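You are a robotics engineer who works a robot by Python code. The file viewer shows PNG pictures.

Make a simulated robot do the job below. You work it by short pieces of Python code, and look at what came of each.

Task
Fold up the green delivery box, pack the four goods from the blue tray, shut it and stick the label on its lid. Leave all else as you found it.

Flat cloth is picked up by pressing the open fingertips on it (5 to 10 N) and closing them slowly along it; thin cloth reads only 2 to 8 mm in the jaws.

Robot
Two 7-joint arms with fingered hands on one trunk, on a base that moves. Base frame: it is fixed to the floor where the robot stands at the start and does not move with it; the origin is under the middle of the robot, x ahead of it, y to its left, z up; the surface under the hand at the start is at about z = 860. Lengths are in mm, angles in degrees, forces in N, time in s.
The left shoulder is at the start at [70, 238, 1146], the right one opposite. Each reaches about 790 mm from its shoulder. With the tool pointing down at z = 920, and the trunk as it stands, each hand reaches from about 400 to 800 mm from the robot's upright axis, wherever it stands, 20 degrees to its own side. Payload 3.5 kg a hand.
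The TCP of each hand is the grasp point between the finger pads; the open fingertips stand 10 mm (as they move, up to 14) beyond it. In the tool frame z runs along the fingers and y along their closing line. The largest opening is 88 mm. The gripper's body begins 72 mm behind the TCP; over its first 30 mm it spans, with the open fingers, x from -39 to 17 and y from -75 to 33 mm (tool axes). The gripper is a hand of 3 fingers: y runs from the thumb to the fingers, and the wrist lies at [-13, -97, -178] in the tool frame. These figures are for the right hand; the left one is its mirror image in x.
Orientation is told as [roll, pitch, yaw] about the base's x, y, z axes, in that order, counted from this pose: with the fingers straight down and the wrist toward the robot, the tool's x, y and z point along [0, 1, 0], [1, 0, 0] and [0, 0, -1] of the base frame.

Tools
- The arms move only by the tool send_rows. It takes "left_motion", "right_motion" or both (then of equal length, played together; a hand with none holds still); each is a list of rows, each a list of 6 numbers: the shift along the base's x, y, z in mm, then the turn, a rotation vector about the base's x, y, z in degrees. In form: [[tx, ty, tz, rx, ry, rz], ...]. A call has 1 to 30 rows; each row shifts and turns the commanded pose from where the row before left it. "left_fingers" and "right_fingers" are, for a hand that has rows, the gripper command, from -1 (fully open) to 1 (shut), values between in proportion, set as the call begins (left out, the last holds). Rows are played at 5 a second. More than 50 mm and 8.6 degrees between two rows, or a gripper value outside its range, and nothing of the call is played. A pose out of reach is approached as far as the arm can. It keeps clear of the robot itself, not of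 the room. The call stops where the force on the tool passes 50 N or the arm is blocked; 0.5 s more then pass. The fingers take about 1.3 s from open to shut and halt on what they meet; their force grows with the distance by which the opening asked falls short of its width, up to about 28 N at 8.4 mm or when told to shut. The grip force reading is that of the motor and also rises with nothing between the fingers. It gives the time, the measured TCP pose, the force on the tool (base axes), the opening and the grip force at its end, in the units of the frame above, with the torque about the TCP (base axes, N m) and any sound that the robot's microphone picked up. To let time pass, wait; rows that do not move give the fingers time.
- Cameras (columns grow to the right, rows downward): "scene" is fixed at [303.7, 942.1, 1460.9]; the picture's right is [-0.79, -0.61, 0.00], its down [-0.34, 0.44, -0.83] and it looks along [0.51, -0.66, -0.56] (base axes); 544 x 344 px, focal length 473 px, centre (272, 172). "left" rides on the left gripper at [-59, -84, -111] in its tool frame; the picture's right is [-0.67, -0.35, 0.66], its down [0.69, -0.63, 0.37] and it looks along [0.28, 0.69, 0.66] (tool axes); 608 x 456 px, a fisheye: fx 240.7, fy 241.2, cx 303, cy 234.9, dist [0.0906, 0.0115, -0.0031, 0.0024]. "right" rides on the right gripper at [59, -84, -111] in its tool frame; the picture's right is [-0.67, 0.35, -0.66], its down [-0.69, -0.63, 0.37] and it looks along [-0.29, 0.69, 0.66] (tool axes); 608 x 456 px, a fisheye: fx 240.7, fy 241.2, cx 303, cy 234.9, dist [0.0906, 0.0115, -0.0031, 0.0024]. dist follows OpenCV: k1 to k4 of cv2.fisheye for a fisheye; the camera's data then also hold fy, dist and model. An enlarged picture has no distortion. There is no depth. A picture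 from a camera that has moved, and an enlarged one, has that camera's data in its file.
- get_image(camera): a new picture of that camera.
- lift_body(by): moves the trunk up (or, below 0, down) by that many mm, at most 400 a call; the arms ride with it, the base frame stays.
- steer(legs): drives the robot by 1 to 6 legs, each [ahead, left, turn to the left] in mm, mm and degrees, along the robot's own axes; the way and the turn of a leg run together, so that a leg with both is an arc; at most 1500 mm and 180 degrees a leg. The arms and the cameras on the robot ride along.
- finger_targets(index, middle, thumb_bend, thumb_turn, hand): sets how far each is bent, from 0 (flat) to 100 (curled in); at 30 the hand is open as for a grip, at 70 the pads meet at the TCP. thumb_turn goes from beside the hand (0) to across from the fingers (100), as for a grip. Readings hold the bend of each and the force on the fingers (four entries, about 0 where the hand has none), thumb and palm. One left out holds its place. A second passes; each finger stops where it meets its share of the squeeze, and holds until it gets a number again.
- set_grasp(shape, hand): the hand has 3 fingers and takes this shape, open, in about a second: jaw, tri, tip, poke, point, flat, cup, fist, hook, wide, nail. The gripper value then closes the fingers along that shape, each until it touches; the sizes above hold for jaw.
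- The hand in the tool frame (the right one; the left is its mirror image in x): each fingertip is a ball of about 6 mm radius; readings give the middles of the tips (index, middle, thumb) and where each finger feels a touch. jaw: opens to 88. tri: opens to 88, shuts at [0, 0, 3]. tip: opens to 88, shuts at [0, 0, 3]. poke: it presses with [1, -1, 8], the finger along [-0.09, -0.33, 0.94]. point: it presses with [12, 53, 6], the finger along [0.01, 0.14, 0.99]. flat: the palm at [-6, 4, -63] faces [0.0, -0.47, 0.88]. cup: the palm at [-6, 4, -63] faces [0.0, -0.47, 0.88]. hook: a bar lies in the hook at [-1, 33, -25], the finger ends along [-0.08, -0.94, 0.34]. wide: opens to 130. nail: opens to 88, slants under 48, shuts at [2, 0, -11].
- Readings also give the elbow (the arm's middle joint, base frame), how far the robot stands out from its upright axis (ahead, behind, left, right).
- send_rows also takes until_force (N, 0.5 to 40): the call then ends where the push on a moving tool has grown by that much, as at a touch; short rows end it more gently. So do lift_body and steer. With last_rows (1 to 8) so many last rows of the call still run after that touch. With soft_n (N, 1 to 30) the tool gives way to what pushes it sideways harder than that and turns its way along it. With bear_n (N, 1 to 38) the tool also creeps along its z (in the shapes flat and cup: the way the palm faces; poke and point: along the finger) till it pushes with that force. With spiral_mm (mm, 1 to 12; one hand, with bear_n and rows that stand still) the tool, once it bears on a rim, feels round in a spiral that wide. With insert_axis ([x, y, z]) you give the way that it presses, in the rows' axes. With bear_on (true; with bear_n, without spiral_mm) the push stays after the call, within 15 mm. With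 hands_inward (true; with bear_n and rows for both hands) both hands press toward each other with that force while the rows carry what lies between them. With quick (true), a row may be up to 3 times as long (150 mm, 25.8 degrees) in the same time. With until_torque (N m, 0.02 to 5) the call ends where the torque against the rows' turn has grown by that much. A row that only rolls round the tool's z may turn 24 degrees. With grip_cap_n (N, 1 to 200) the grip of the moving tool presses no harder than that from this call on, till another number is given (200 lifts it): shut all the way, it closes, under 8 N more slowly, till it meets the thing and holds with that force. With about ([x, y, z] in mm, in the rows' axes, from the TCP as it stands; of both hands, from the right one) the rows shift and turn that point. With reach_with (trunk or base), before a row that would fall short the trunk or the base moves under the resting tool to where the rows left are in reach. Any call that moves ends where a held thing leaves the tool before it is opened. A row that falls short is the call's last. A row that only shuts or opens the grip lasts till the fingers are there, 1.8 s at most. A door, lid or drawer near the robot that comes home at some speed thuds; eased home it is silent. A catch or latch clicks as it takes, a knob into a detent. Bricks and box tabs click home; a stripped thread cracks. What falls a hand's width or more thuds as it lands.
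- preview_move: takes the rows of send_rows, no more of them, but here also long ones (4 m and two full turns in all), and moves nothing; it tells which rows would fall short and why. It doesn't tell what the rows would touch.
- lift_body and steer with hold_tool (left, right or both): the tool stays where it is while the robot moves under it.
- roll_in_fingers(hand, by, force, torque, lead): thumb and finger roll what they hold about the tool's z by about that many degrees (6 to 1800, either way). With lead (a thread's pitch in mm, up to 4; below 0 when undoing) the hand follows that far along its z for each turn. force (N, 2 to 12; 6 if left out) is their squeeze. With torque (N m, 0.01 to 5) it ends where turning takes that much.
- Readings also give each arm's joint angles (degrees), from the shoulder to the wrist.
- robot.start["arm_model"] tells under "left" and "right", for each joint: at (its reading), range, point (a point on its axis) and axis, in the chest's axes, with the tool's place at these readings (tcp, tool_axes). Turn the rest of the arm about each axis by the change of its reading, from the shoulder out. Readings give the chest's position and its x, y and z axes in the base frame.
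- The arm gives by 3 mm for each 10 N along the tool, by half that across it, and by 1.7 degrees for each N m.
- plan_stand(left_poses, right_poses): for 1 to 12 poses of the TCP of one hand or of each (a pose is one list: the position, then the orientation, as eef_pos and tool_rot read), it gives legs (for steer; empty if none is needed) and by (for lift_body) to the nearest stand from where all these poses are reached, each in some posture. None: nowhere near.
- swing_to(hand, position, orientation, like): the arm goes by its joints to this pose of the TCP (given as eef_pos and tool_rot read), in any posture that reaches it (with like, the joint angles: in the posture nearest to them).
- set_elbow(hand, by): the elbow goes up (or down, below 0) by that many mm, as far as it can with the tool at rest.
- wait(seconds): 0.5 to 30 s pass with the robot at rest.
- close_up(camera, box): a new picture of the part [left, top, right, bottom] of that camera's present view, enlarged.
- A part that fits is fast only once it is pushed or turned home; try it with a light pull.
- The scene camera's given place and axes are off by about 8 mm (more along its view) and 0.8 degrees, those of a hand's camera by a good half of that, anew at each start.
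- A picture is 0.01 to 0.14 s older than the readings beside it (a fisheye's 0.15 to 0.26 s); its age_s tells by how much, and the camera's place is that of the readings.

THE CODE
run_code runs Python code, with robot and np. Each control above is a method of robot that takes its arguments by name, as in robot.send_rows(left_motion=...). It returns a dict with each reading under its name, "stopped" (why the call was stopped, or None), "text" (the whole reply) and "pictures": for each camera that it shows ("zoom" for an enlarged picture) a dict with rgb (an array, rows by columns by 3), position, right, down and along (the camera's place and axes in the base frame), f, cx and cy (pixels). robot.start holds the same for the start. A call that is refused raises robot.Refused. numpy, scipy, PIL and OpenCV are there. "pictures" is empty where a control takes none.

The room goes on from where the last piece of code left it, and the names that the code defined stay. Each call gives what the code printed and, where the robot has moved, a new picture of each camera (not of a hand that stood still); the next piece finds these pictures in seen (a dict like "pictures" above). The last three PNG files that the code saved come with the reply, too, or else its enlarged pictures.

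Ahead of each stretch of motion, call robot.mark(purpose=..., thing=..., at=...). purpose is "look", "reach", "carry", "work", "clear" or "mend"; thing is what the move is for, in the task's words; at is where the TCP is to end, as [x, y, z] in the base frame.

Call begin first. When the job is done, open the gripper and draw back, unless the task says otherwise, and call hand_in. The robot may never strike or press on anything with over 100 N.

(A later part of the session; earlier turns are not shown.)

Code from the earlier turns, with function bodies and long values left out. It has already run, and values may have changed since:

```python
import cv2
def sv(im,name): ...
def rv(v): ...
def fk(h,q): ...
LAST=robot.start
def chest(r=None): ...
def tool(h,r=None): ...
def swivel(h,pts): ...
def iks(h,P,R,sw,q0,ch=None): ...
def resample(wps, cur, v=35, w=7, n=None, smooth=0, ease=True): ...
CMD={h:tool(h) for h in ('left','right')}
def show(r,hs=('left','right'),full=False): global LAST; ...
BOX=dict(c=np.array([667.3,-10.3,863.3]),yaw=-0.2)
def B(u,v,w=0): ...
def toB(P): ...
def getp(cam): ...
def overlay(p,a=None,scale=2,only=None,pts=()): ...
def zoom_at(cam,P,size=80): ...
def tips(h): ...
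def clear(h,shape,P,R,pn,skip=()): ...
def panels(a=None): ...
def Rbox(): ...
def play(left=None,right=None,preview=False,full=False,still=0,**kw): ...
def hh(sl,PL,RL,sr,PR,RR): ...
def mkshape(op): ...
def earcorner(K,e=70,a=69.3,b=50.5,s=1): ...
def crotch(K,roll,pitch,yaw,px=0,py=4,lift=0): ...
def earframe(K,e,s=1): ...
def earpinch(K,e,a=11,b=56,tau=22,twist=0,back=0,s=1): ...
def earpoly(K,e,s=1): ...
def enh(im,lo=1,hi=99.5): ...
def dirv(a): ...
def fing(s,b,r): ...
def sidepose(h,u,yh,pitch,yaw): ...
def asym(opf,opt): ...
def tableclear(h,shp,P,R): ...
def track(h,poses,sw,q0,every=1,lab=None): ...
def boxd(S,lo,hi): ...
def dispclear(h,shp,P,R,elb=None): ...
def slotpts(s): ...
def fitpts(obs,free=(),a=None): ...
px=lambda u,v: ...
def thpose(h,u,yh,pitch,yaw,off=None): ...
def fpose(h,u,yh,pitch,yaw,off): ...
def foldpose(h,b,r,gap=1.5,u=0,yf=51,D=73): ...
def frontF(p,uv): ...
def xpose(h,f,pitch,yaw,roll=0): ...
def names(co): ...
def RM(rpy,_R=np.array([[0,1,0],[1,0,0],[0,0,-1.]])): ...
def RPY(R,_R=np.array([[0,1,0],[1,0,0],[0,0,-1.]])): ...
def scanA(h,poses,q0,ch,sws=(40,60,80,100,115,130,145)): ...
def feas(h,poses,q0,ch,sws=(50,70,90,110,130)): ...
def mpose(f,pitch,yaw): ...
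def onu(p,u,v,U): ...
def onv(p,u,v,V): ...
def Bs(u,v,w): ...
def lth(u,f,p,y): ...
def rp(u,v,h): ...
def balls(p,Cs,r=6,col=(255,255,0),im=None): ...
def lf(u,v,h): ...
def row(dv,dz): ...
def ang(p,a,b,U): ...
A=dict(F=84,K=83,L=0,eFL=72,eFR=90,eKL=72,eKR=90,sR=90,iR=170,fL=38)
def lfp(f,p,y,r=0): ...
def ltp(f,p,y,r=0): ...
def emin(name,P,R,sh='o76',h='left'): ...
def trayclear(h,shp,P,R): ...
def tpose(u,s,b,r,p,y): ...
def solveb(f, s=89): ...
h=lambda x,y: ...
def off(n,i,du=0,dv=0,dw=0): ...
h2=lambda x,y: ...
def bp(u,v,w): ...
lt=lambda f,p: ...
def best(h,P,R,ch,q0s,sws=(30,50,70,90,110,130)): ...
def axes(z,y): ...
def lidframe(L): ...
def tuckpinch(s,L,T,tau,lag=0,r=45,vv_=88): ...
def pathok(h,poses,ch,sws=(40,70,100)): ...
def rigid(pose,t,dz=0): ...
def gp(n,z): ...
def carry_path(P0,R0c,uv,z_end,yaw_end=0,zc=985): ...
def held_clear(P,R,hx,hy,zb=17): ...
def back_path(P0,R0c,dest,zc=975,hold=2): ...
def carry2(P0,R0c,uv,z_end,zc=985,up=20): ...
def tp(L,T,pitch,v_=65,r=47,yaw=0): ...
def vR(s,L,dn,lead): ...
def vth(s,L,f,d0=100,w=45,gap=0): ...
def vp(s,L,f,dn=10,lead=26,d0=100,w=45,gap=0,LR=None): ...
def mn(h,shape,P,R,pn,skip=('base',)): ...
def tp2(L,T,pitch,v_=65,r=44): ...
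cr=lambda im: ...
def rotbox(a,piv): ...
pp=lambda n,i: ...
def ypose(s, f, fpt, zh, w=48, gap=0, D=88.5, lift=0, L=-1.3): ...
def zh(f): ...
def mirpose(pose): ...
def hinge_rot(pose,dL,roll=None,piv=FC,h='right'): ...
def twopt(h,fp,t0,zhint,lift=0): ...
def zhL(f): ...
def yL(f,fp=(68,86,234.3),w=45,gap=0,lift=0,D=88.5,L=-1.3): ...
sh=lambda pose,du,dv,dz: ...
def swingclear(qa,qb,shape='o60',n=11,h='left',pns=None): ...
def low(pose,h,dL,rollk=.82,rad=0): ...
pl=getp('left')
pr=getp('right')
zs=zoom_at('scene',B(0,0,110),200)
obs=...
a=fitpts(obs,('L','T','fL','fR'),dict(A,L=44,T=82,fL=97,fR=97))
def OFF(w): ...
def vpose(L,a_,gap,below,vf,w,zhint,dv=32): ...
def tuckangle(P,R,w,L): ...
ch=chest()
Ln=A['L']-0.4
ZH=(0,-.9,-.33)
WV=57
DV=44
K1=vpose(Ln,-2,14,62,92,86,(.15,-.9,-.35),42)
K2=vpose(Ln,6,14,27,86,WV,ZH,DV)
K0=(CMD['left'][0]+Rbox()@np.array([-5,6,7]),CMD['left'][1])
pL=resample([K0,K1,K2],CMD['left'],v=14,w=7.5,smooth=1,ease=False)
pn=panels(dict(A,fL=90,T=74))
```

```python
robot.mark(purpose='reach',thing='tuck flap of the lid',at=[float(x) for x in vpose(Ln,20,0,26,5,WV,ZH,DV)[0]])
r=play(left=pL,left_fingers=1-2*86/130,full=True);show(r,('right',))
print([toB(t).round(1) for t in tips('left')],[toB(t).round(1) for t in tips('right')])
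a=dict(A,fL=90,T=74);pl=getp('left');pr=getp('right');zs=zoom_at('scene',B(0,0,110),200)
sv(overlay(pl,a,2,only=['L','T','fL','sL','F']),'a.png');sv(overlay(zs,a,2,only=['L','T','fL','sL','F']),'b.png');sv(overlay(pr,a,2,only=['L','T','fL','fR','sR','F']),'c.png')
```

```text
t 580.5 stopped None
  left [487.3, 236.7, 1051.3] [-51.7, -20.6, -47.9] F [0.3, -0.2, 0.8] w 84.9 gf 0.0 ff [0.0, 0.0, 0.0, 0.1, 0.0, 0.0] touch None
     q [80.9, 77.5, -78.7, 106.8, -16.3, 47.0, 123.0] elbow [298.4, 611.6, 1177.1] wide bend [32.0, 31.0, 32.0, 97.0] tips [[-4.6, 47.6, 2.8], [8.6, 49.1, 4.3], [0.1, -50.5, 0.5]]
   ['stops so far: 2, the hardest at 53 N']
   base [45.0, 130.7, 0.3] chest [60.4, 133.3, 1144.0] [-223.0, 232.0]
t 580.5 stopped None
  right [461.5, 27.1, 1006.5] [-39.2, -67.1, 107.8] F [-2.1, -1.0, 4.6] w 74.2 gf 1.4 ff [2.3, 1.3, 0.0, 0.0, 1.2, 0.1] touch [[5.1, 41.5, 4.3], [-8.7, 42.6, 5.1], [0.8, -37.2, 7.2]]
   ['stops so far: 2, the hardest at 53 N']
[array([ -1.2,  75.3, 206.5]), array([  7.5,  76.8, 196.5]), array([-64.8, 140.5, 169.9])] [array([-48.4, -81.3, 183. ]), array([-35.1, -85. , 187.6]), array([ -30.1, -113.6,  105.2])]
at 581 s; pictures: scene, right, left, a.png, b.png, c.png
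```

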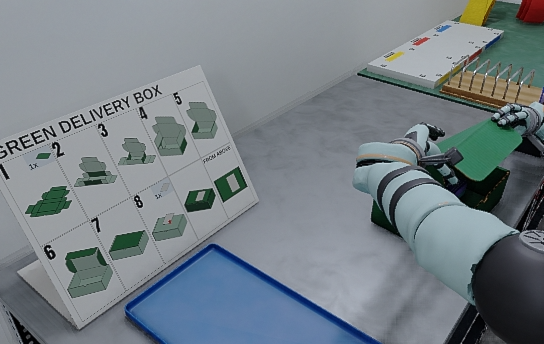

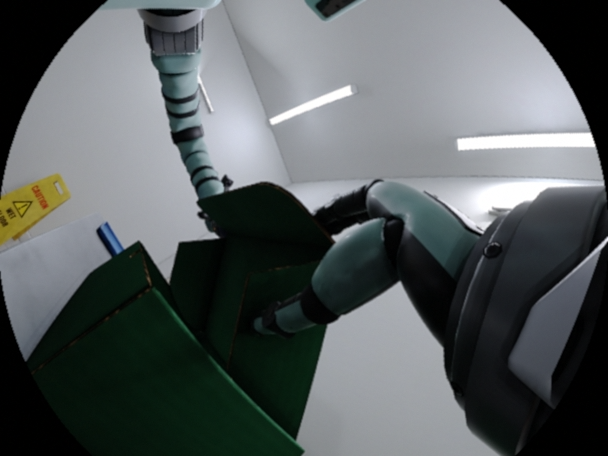

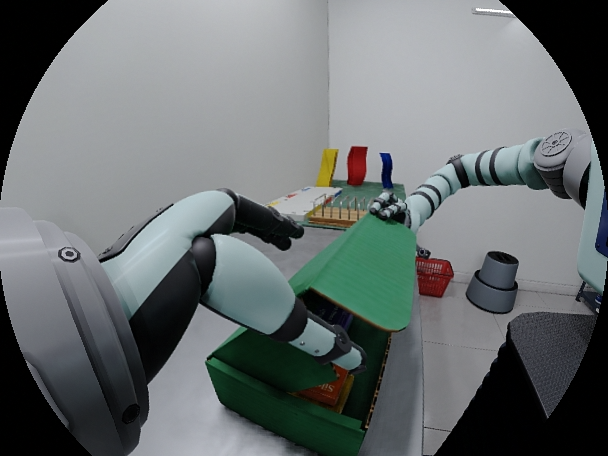

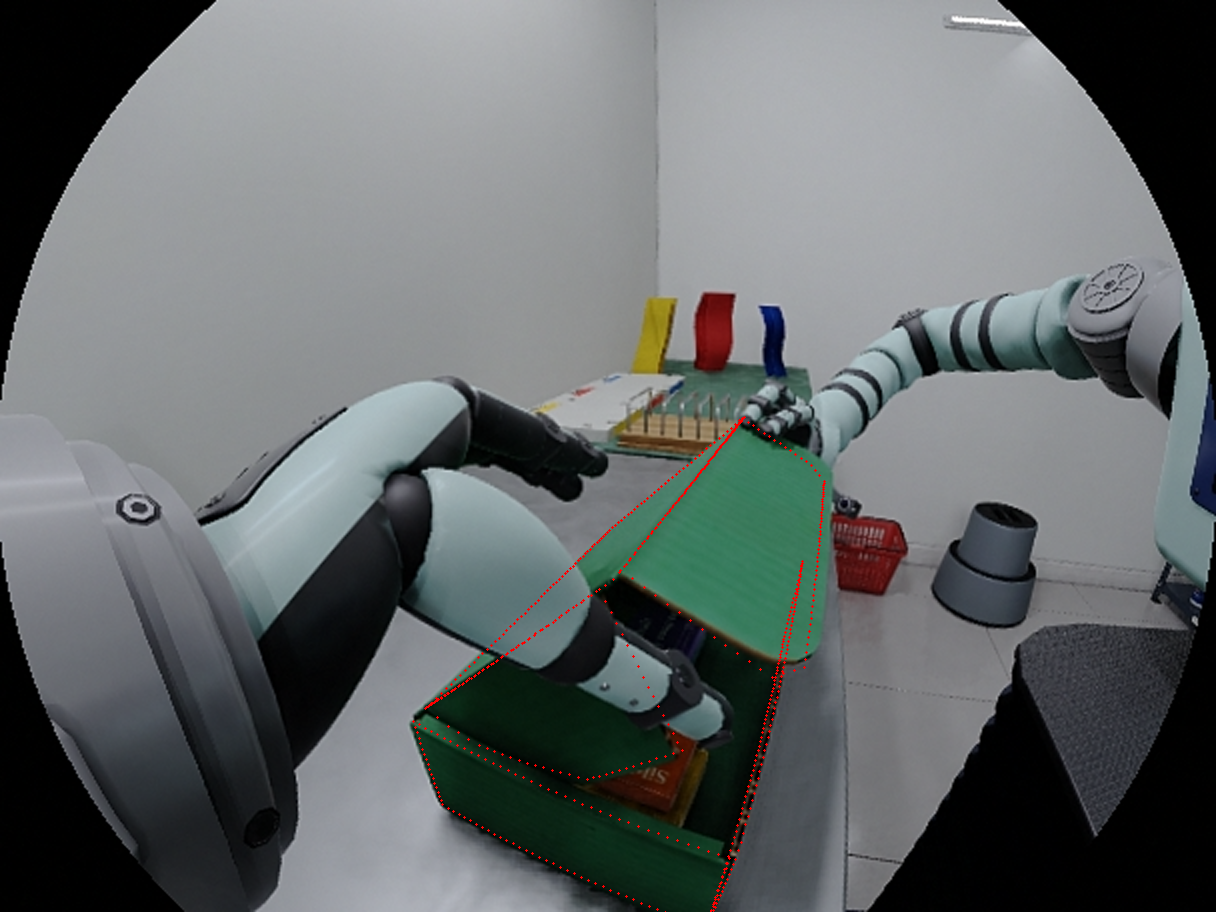

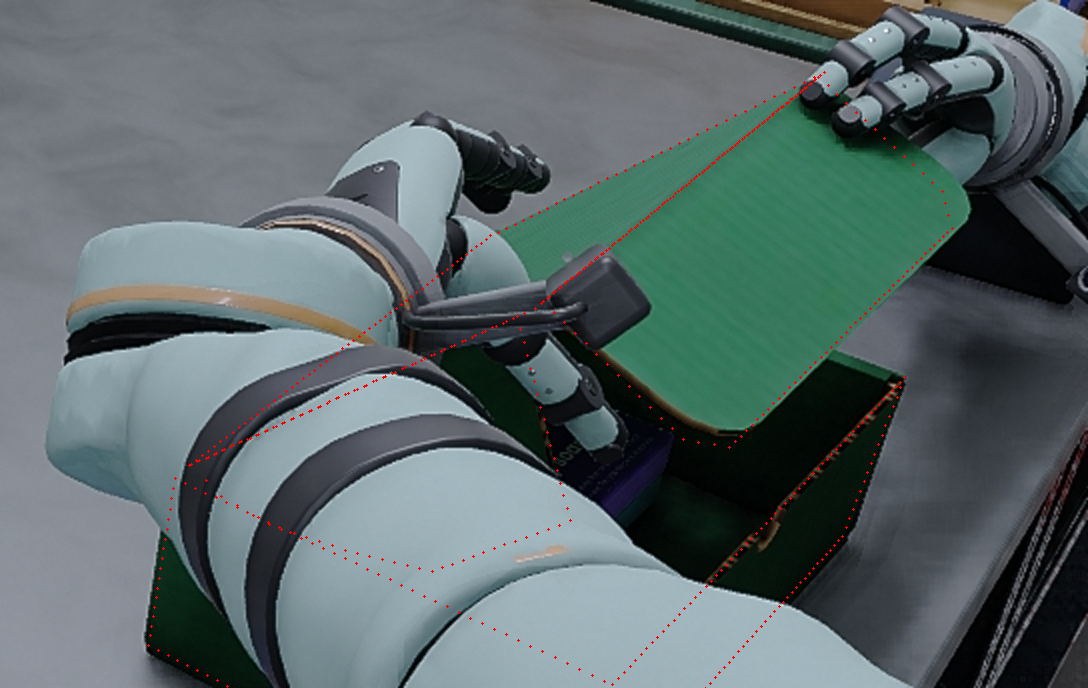

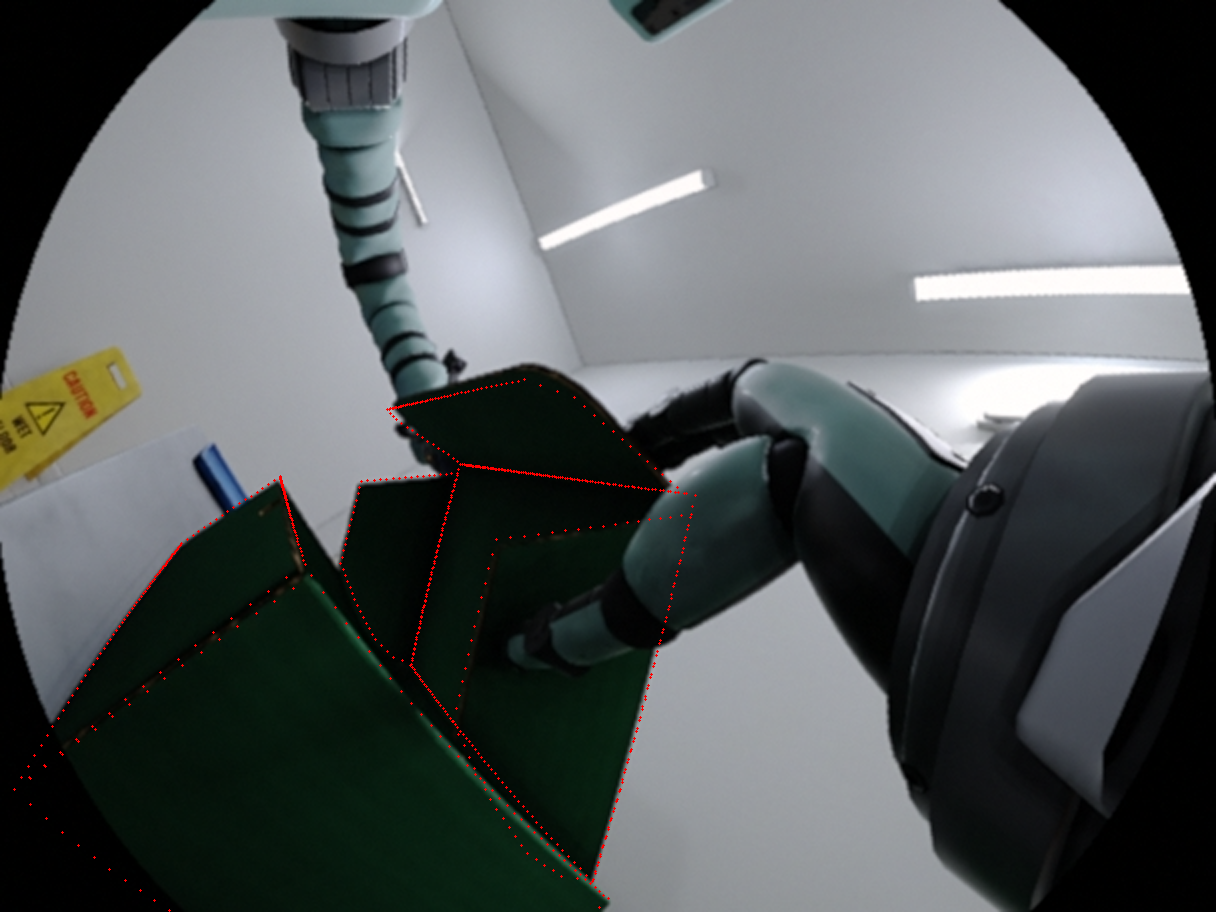

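```python
A.update(fL=90,T=70,L=44.6);Ln=44.3
K3a=vpose(Ln,-1,23,27,80,WV,ZH,DV);K3=vpose(Ln,0,22,27,22,WV,ZH,DV);K4=vpose(Ln,21,0,27,8,WV,ZH,DV)
pL=[K3a]+resample([K3],K3a,v=18,ease=False);pn=panels(A)
for P,R in pL: print(toB(P).round(),toB(P+R@OFF(WV)[1]).round(),clear('left','o60',P,R,pn,skip=('base',)),hh('o60',P,R,'o76',*tool('right')))
pL2=resample([vpose(Ln,6,15,27,12,WV,ZH,DV),K4],K3,v=6,ease=False)
for P,R in pL2:
    T_,r_=tuckangle(P,R,WV,Ln);print(toB(P).round(),T_,r_,clear('left','o60',P,R,panels(dict(A,T=max(T_,70))),skip=('base',)),hh('o60',P,R,'o76',*tool('right')))
for L_ in (55,62,66,69):
    P,R=hinge_rot(K4,L_-Ln,h='left');print(L_,toB(P+R@OFF(WV)[1]).round(),tuckangle(P,R,WV,L_),clear('left','o60',P,R,panels(dict(A,L=L_+.4,T=104)),skip=('base',)),toB(panels(dict(A,L=L_+.4,T=104))['T'][3]).round())
r=play(left=pL+pL2+[hinge_rot(K4,x,h='left') for x in (8,16,24)],preview=True)
```

```text
[-29. 103. 199.] [-55. 124. 185.] {'idx': ('L', 25), 'mid': ('L', 24), 'th': ('T', 12), 'palm': ('L', 61), 'body': ('L', 78)} 156
[-29.  89. 198.] [-55. 109. 185.] {'idx': ('T', 25), 'mid': ('L', 24), 'th': ('T', 3), 'palm': ('L', 52), 'body': ('L', 66)} 142
[-29.  74. 198.] [-55.  95. 184.] {'idx': ('T', 25), 'mid': ('L', 23), 'th': ('T', 2), 'palm': ('L', 45), 'body': ('L', 53)} 128
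[-29.  60. 198.] [-55.  80. 184.] {'idx': ('T', 25), 'mid': ('L', 23), 'th': ('T', 2), 'palm': ('L', 38), 'body': ('L', 42)} 114
[-29.  45. 197.] [-55.  66. 184.] {'idx': ('T', 24), 'mid': ('L', 23), 'th': ('T', 1), 'palm': ('L', 34), 'body': ('L', 31)} 100
[-30.  41. 193.] 72.6 28 {'idx': ('L', 21), 'mid': ('L', 20), 'th': ('T', -1), 'palm': ('L', 29), 'body': ('L', 26)} 95
[-30.  37. 189.] 79.3 30 {'idx': ('L', 18), 'mid': ('L', 17), 'th': ('T', -1), 'palm': ('L', 25), 'body': ('L', 20)} 90
[-30.  35. 184.] 87.0 32 {'idx': ('L', 14), 'mid': ('L', 13), 'th': ('T', 0), 'palm': ('L', 20), 'body': ('L', 15)} 87
[-30.  34. 178.] 94.1 35 {'idx': ('L', 10), 'mid': ('L', 9), 'th': ('T', -3), 'palm': ('L', 15), 'body': ('L', 10)} 85
[-30.  33. 173.] 99.7 39 {'idx': ('L', 6), 'mid': ('L', 5), 'th': ('T', -7), 'palm': ('L', 10), 'body': ('L', 6)} 84
[-31.  31. 167.] 104.2 43 {'idx': ('L', 2), 'mid': ('L', 1), 'th': ('T', -12), 'palm': ('L', 6), 'body': ('L', 2)} 83
55 [-68.  52. 127.] (104.2, 43) {'idx': ('L', 2), 'mid': ('L', 1), 'th': ('L', -12), 'palm': ('L', 6), 'body': ('L', 2)} [-71.  93.  99.]
62 [-73.  52. 108.] (104.2, 43) {'idx': ('L', 2), 'mid': ('L', 1), 'th': ('L', -12), 'palm': ('L', 6), 'body': ('L', 2)} [-72.  93.  81.]
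66 [-75.  52.  97.] (104.2, 43) {'idx': ('L', 2), 'mid': ('L', 1), 'th': ('T', -12), 'palm': ('L', 6), 'body': ('L', 2)} [-72.  93.  70.]
69 [-76.  52.  89.] (104.2, 43) {'idx': ('L', 2), 'mid': ('L', 1), 'th': ('L', -12), 'palm': ('L', 6), 'body': ('L', 2)} [-72.  93.  62.]
14 rows: every row is in reach
left fingertips at the last pose, as now bent (base frame): [[467.0, 127.0, 1006.0], [480.0, 128.0, 1000.0], [430.0, 195.0, 946.0]]
at 581 s; pictures: scene
```

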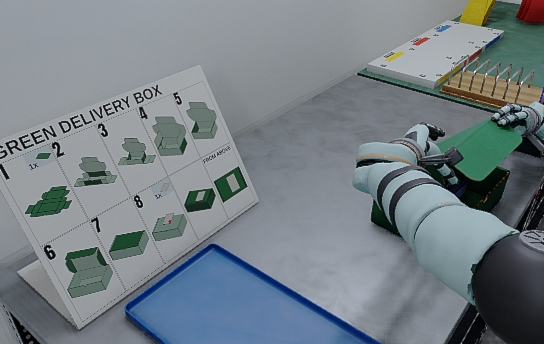

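```python
ch=chest();q00=np.array(LAST['left_joint angles']);print(swivel('left',fk('left',q00)[2]@ch[1].T+ch[0]))
for dv,w in ((44,57),(54,64)):
  for k in (-.5,-.7,-1.0):
    zhv=(0,-.9,k);K3=vpose(Ln,0,22,27,22,w,zhv,dv);K4=vpose(Ln,21,0,27,8,w,zhv,dv);K5=hinge_rot(K4,25,h='left');K6=vpose(90,22,0,42,8,86,zhv,60)
    c=clear('left','o60',*K4,panels(dict(A,T=104)),skip=('base',));o=[]
    for sw in (85,105):
        q=q00.copy();oo=[]
        for P,R in (K3,K4,K5,K6):
            q,e,pts=iks('left',P,R,sw,q,ch);oo.append((int(q[4]),int(q[5]),int(q[6])))
        o.append(oo)
    print(dv,k,np.round(K4[1][:,2],2),{a_:b_[1] for a_,b_ in c.items()},o)
```

```text
102.5530335083123
44 -0.5 [-0.3 -0.7 -0.7] {'idx': 1, 'mid': 1, 'th': -4, 'palm': 8, 'body': 4} [[(-57, 37, 164), (-59, 34, 164), (-64, 15, 145), (-42, 22, 125)], [(-16, 27, 134), (-14, 23, 130), (47, 11, 42), (22, 20, 67)]]
44 -0.7 [-0.3 -0.6 -0.7] {'idx': 1, 'mid': 2, 'th': 0, 'palm': 14, 'body': 9} [[(-63, 32, 171), (-63, 26, 171), (77, -12, 13), (130, -16, -31)], [(-29, 21, 148), (-30, 17, 148), (-67, -9, 164), (17, 11, 72)]]
44 -1.0 [-0.2 -0.6 -0.8] {'idx': 1, 'mid': 3, 'th': 0, 'palm': 20, 'body': 16} [[(-54, 17, 171), (-52, 10, 171), (39, -18, 50), (96, -12, -2)], [(-54, 17, 171), (-52, 10, 171), (-27, -18, 124), (78, 5, 11)]]
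54 -0.5 [-0.4 -0.6 -0.7] {'idx': -2, 'mid': -1, 'th': -5, 'palm': 16, 'body': 11} [[(-57, 45, 158), (-59, 42, 158), (-72, 21, 149), (-42, 22, 125)], [(-23, 35, 135), (-22, 31, 133), (11, 9, 78), (22, 20, 67)]]
54 -0.7 [-0.3 -0.6 -0.8] {'idx': -2, 'mid': 1, 'th': -1, 'palm': 20, 'body': 15} [[(-68, 43, 166), (-71, 40, 168), (-101, 23, 171), (-57, 16, 140)], [(-33, 29, 145), (-34, 25, 145), (-71, -2, 163), (24, 11, 65)]]
54 -1.0 [-0.2 -0.5 -0.8] {'idx': -2, 'mid': 2, 'th': -2, 'palm': 25, 'body': 20} [[(-68, 34, 171), (-65, 25, 171), (59, -22, 31), (96, -12, -2)], [(-49, 25, 160), (-54, 20, 165), (-10, -12, 103), (82, 8, 7)]]
at 581 s; pictures: none, as the robot has not moved
```

```python
ZH=(0,-.9,-.72);WV=59;DV=46;VF=14
K3a=vpose(Ln,-2,25,27,80,WV,(0,-.9,-.45),DV);K3=vpose(Ln,-1,23,27,VF+12,WV,ZH,DV);K4=vpose(Ln,21,0,27,VF,WV,ZH,DV)
pL=[K3a]+resample([vpose(Ln,-2,25,27,60,WV,(0,-.9,-.62),DV),K3],K3a,v=16,ease=False);pn=panels(A)
pL2=resample([vpose(Ln,6,15,27,VF+2,WV,ZH,DV),K4],K3,v=6,ease=False)
print([mn('left','o60',P,R,pn) for P,R in pL],[tuckangle(P,R,WV,Ln) for P,R in pL2],clear('left','o60',*K4,panels(dict(A,T=104)),skip=('base',)))
r=play(left=pL+pL2+[hinge_rot(K4,x,h='left') for x in (5,10,15,20,25)],preview=True)
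if 'every row is in reach' in r['text']:
    robot.mark(purpose='work',thing='tuck flap of the lid',at=[float(x) for x in K4[0]])
    r=play(left=pL+pL2,left_fingers=1-2*WV/130,full=True);show(r,('right',))
    print([toB(t).round(1) for t in tips('left')],[toB(t).round(1) for t in tips('right')])
    a=dict(A,T=102);pl=getp('left');pr=getp('right')
    sv(overlay(pl,a,2,only=['L','T','fL','sL','F']),'a.png');sv(overlay(pr,a,2,only=['L','T','fL','fR','sR','F']),'c.png')
```

```text
[('th', 'T', 14), ('th', 'T', 5), ('th', 'T', 4), ('th', 'T', 3), ('th', 'T', 2)] [(70.9, 29), (78.1, 30), (85.8, 33), (93.1, 36), (99.0, 40), (103.6, 44)] {'idx': ('L', 0), 'mid': ('L', 2), 'th': ('T', 0), 'palm': ('L', 15), 'body': ('L', 13)}
16 rows: every row is in reach
left fingertips at the last pose, as now bent (base frame): [[466.0, 132.0, 1002.0], [479.0, 135.0, 1000.0], [430.0, 202.0, 944.0]]
t 583.2 stopped None
  left [478.7, 165.1, 1032.0] [-36.2, -20.0, -48.5] F [-0.5, 0.7, 1.0] w 58.2 gf 0.1 ff [0.1, 0.1, 0.0, 0.0, 2.8, 0.0] touch [None, None, [5.3, -39.9, 7.2]]
     q [95.4, 71.2, -90.9, 117.5, -25.4, 17.4, 143.0] elbow [326.5, 580.5, 1209.9] wide bend [43.0, 43.0, 44.0, 100.0] tips [[-5.3, 34.8, 3.8], [9.3, 35.8, 2.2], [1.1, -37.0, 2.2]]
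   ['stops so far: 2, the hardest at 53 N']
   base [45.0, 130.7, 0.3] chest [60.7, 133.0, 1143.9] [-223.0, 232.0]
t 583.2 stopped None
  right [461.7, 27.1, 1004.6] [-38.8, -67.0, 107.4] F [0.5, -1.0, -0.5] w 74.7 gf 1.3 ff [0.0, 0.1, 0.1, 0.0, 1.1, 0.0] touch [None, None, [0.6, -38.3, 8.2]]
   ['stops so far: 2, the hardest at 53 N']
[array([-12.8,   9.5, 180.7]), array([ -1.6,  16.4, 174.1]), array([-57.1,  59.7, 153.8])] [array([-45.7, -82.7, 175.4]), array([-33.7, -85. , 183.8]), array([ -30. , -113.7,  103.3])]
at 583 s; pictures: scene, left, a.png, c.png
```

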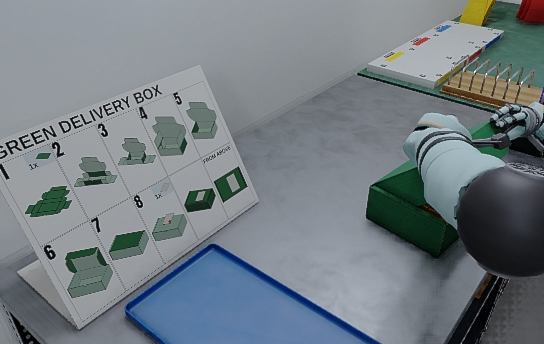

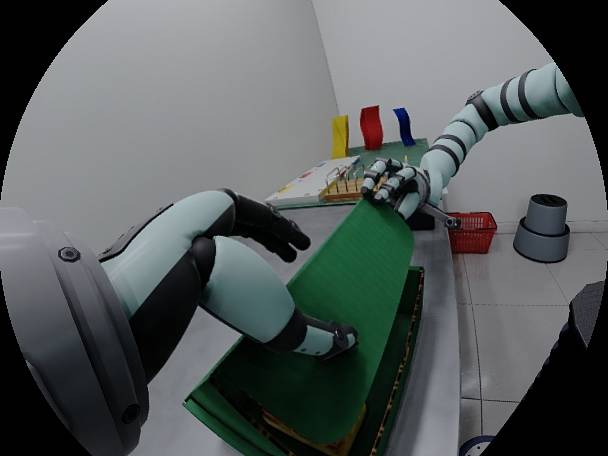

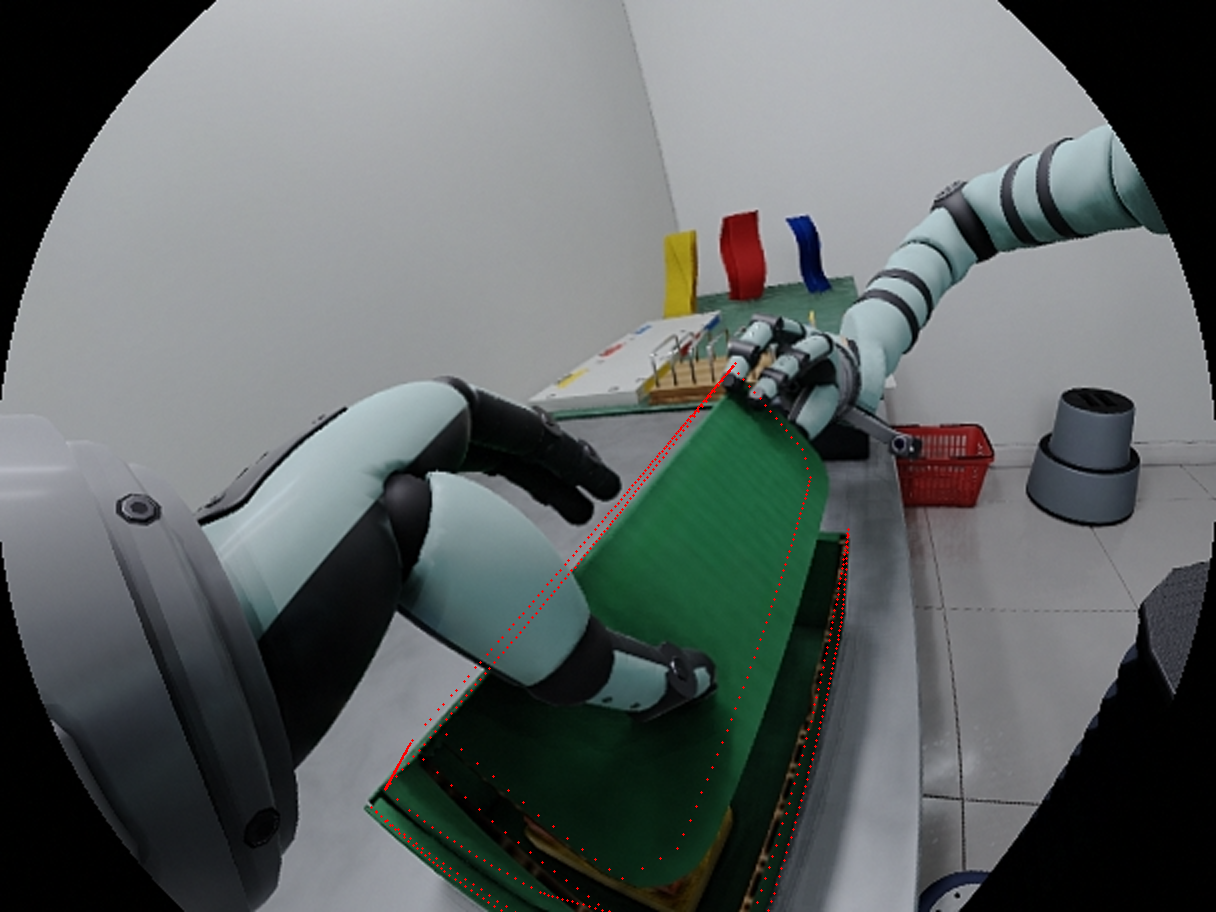

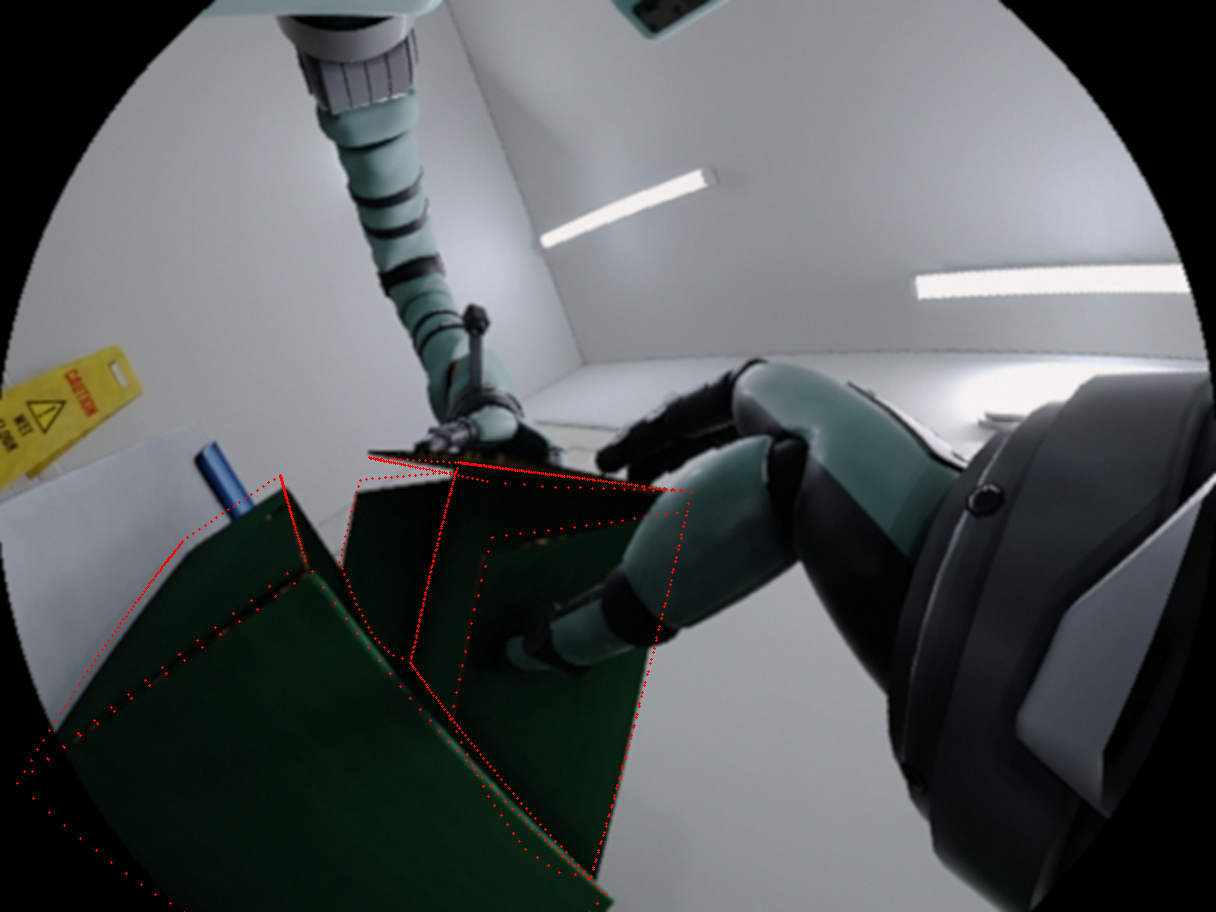

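```python
zs=zoom_at('scene',B(0,60,70),160);sv(cv2.resize(zs['rgb'],None,fx=2,fy=2,interpolation=cv2.INTER_CUBIC),'b.png')
obs=[(pl,bp(80,124.3,76),h2(367,806)),(pl,bp(-82.5,-122.7,75),h2(847,535)),(pl,pp('L',3),h2(722,398)),(pl,pp('T',3),h2(690,870)),(pl,pp('T',4),h2(829,490)),
(pr,bp(-82.5,122.7,75),h2(284,487)),(pr,bp(-82.5,-122.7,75),h2(311,572)),(pr,pp('L',2),h2(450,474)),(pr,pp('fL',5),h2(357,492)),(pr,pp('T',3),h2(370,453)),(pr,bp(-80.5,122.7,-2.5),h2(180,558)),(pr,bp(80,-124.3,76),h2(611,900))]
a=fitpts(obs,('L','T'),dict(A,L=47,T=92));A.update(a)
print([toB(t).round(1) for t in tips('left')],[toB(t).round(1) for t in tips('right')])
sv(overlay(pl,A,2,only=['L','T','fL','sL','F']),'a.png');sv(overlay(zs,A,2,only=['L','T','fL','sL','F']),'b.png')
```

```text
pose [513.77, 127.35, -6.27, 47.85, 91.64] res [-5.4, -2.4, -2.8, -0.8, 8.5, -11.0, -0.2, 0.2, -1.4, -3.4, 1.0, -0.6, 0.3, -0.5, 0.6, -2.5, -1.6, 0.4, -3.7, -0.7, 3.2, -2.7, 0.8, -1.1]
[array([-19.2,   6.9, 180.7]), array([ -8.1,  14. , 174.1]), array([-64.4,  56.2, 153.8])] [array([-50.2, -86. , 175.4]), array([-38.1, -88. , 183.8]), array([ -33.9, -116.6,  103.3])]
at 583 s; pictures: a.png, b.png
```

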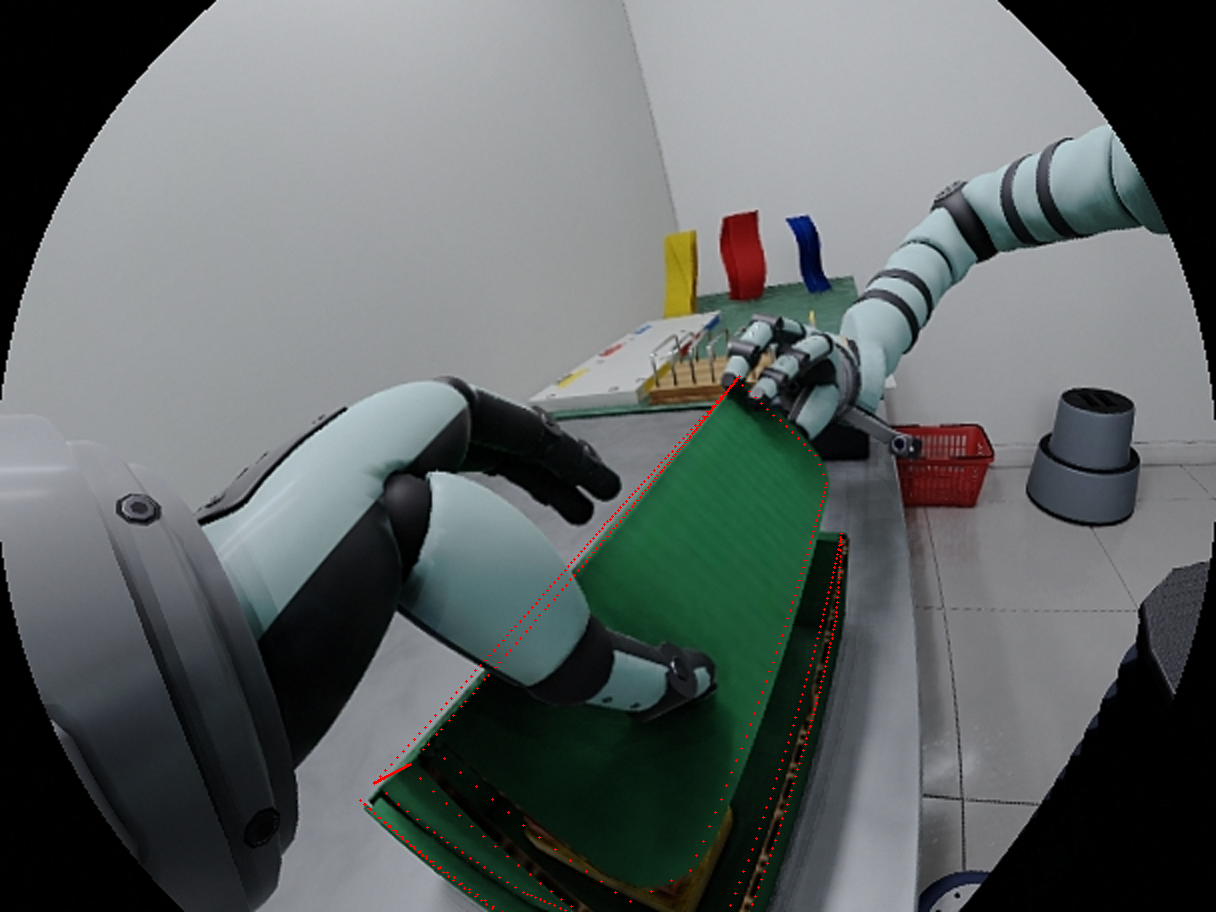

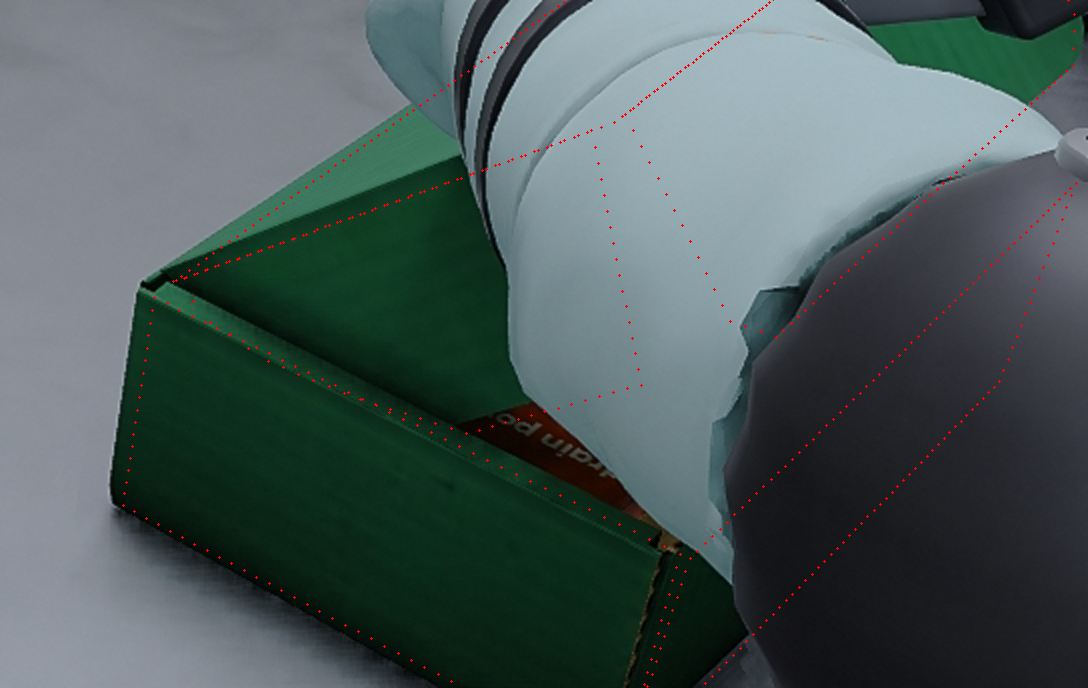

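```python
BOX['c'][:2]=[514.8,127.3];BOX['yaw']=-6.7
print([toB(t).round(1) for t in tips('left')],toB(CMD['left'][0]).round(1),toB(tool('left')[0]).round(1))
Ka=vpose(48,22,-1,27,10,WV,ZH,DV);Kb=vpose(51,22,-2,33.5,10,WV,ZH,DV)
for K_,L_ in ((Ka,48.5),(Kb,52)): print(toB(K_[0]).round(1),toB(K_[0]+K_[1]@OFF(WV)[1]).round(1),tuckangle(*K_,WV,L_))
pL=resample([Ka,Kb],CMD['left'],v=4,w=2.5,ease=False)
PR,RR=CMD['right'];Rn=rv(Rbox()@np.array([0,1,0.])*12)@RR
pR=resample([(PR+Rbox()@np.array([-2,-25,14]),RR),(PR+Rbox()@np.array([10,-60,60]),Rn)],CMD['right'],n=max(len(pL),6),smooth=1)
print([mn('right','o80',P,R,panels(dict(A,fR=90))) for P,R in pR],dispclear('right','o80',*pR[-1],np.array([245,-375,1070.])))
robot.mark(purpose='work',thing='tuck flap of the lid',at=[float(x) for x in Kb[0]])
r=play(left=pL,right=pR,right_fingers=1-2*82/130,full=True)
print([toB(t).round(1) for t in tips('left')])
a=dict(A,L=52,T=104,fR=90);pl=getp('left');pr=getp('right');zs=zoom_at('scene',B(0,60,70),160)
sv(overlay(pl,a,2,only=['L','T','fL','sL','F']),'a.png');sv(overlay(pr,a,2,only=['L','T','fL','fR','sR','F']),'c.png');sv(overlay(zs,a,2,only=['L','T','fL','sL','F']),'b.png')
```

```text
[array([-20.2,   6.7, 180.7]), array([ -9.2,  13.9, 174.1]), array([-65.8,  55.6, 153.8])] [-39.5  34.5 167.1] [-40.3  33.3 168.7]
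[-37.9  33.8 159.6] [-63.   55.4 145.2] (100.4, 43)
[-41.9  34.  151.1] [-65.3  55.5 134. ] (103.8, 43)
[('mid', 'L', 8), ('mid', 'L', 16), ('idx', 'L', 29), ('idx', 'L', 43), ('th', 'fR', 54), ('th', 'fR', 61)] (58, 58)
t 585.0 stopped None
  left [476.3, 164.9, 1014.4] [-34.5, -24.6, -51.6] F [-2.7, 1.6, 3.9] w 57.6 gf 0.1 ff [0.1, 0.0, 0.0, 0.0, 3.8, 0.1] touch [None, None, [3.7, -34.0, 3.5]]
     q [86.1, 70.5, -84.1, 117.3, -25.5, 18.1, 134.1] elbow [325.2, 586.8, 1182.3] wide bend [43.0, 43.0, 45.0, 99.0] tips [[-5.3, 34.8, 3.8], [9.3, 35.8, 2.2], [0.3, -35.8, 1.9]]
  right [463.9, -34.2, 1066.0] [-7.1, -68.7, 77.9] F [-0.4, -0.7, 0.0] w 81.0 gf 0.0 ff [0.0, 0.1, 0.1, 0.0, 0.0, 0.1] touch None
     q [50.7, 92.3, -64.7, 121.9, 30.9, 55.7, 16.2] elbow [208.5, -391.6, 1159.3] wide bend [32.0, 33.0, 33.0, 97.0] tips [[4.6, 46.8, 3.7], [-9.3, 46.6, 2.9], [0.3, -47.8, 1.9]]
   ['stops so far: 2, the hardest at 53 N']
   base [45.0, 130.7, 0.3] chest [60.2, 133.0, 1144.0] [-223.0, 232.0]
[array([-24.8,   5.9, 165.5]), array([-12.9,  12.3, 159.6]), array([-65.8,  54.7, 134.6])]
at 585 s; pictures: scene, right, left, a.png, c.png, b.png
```

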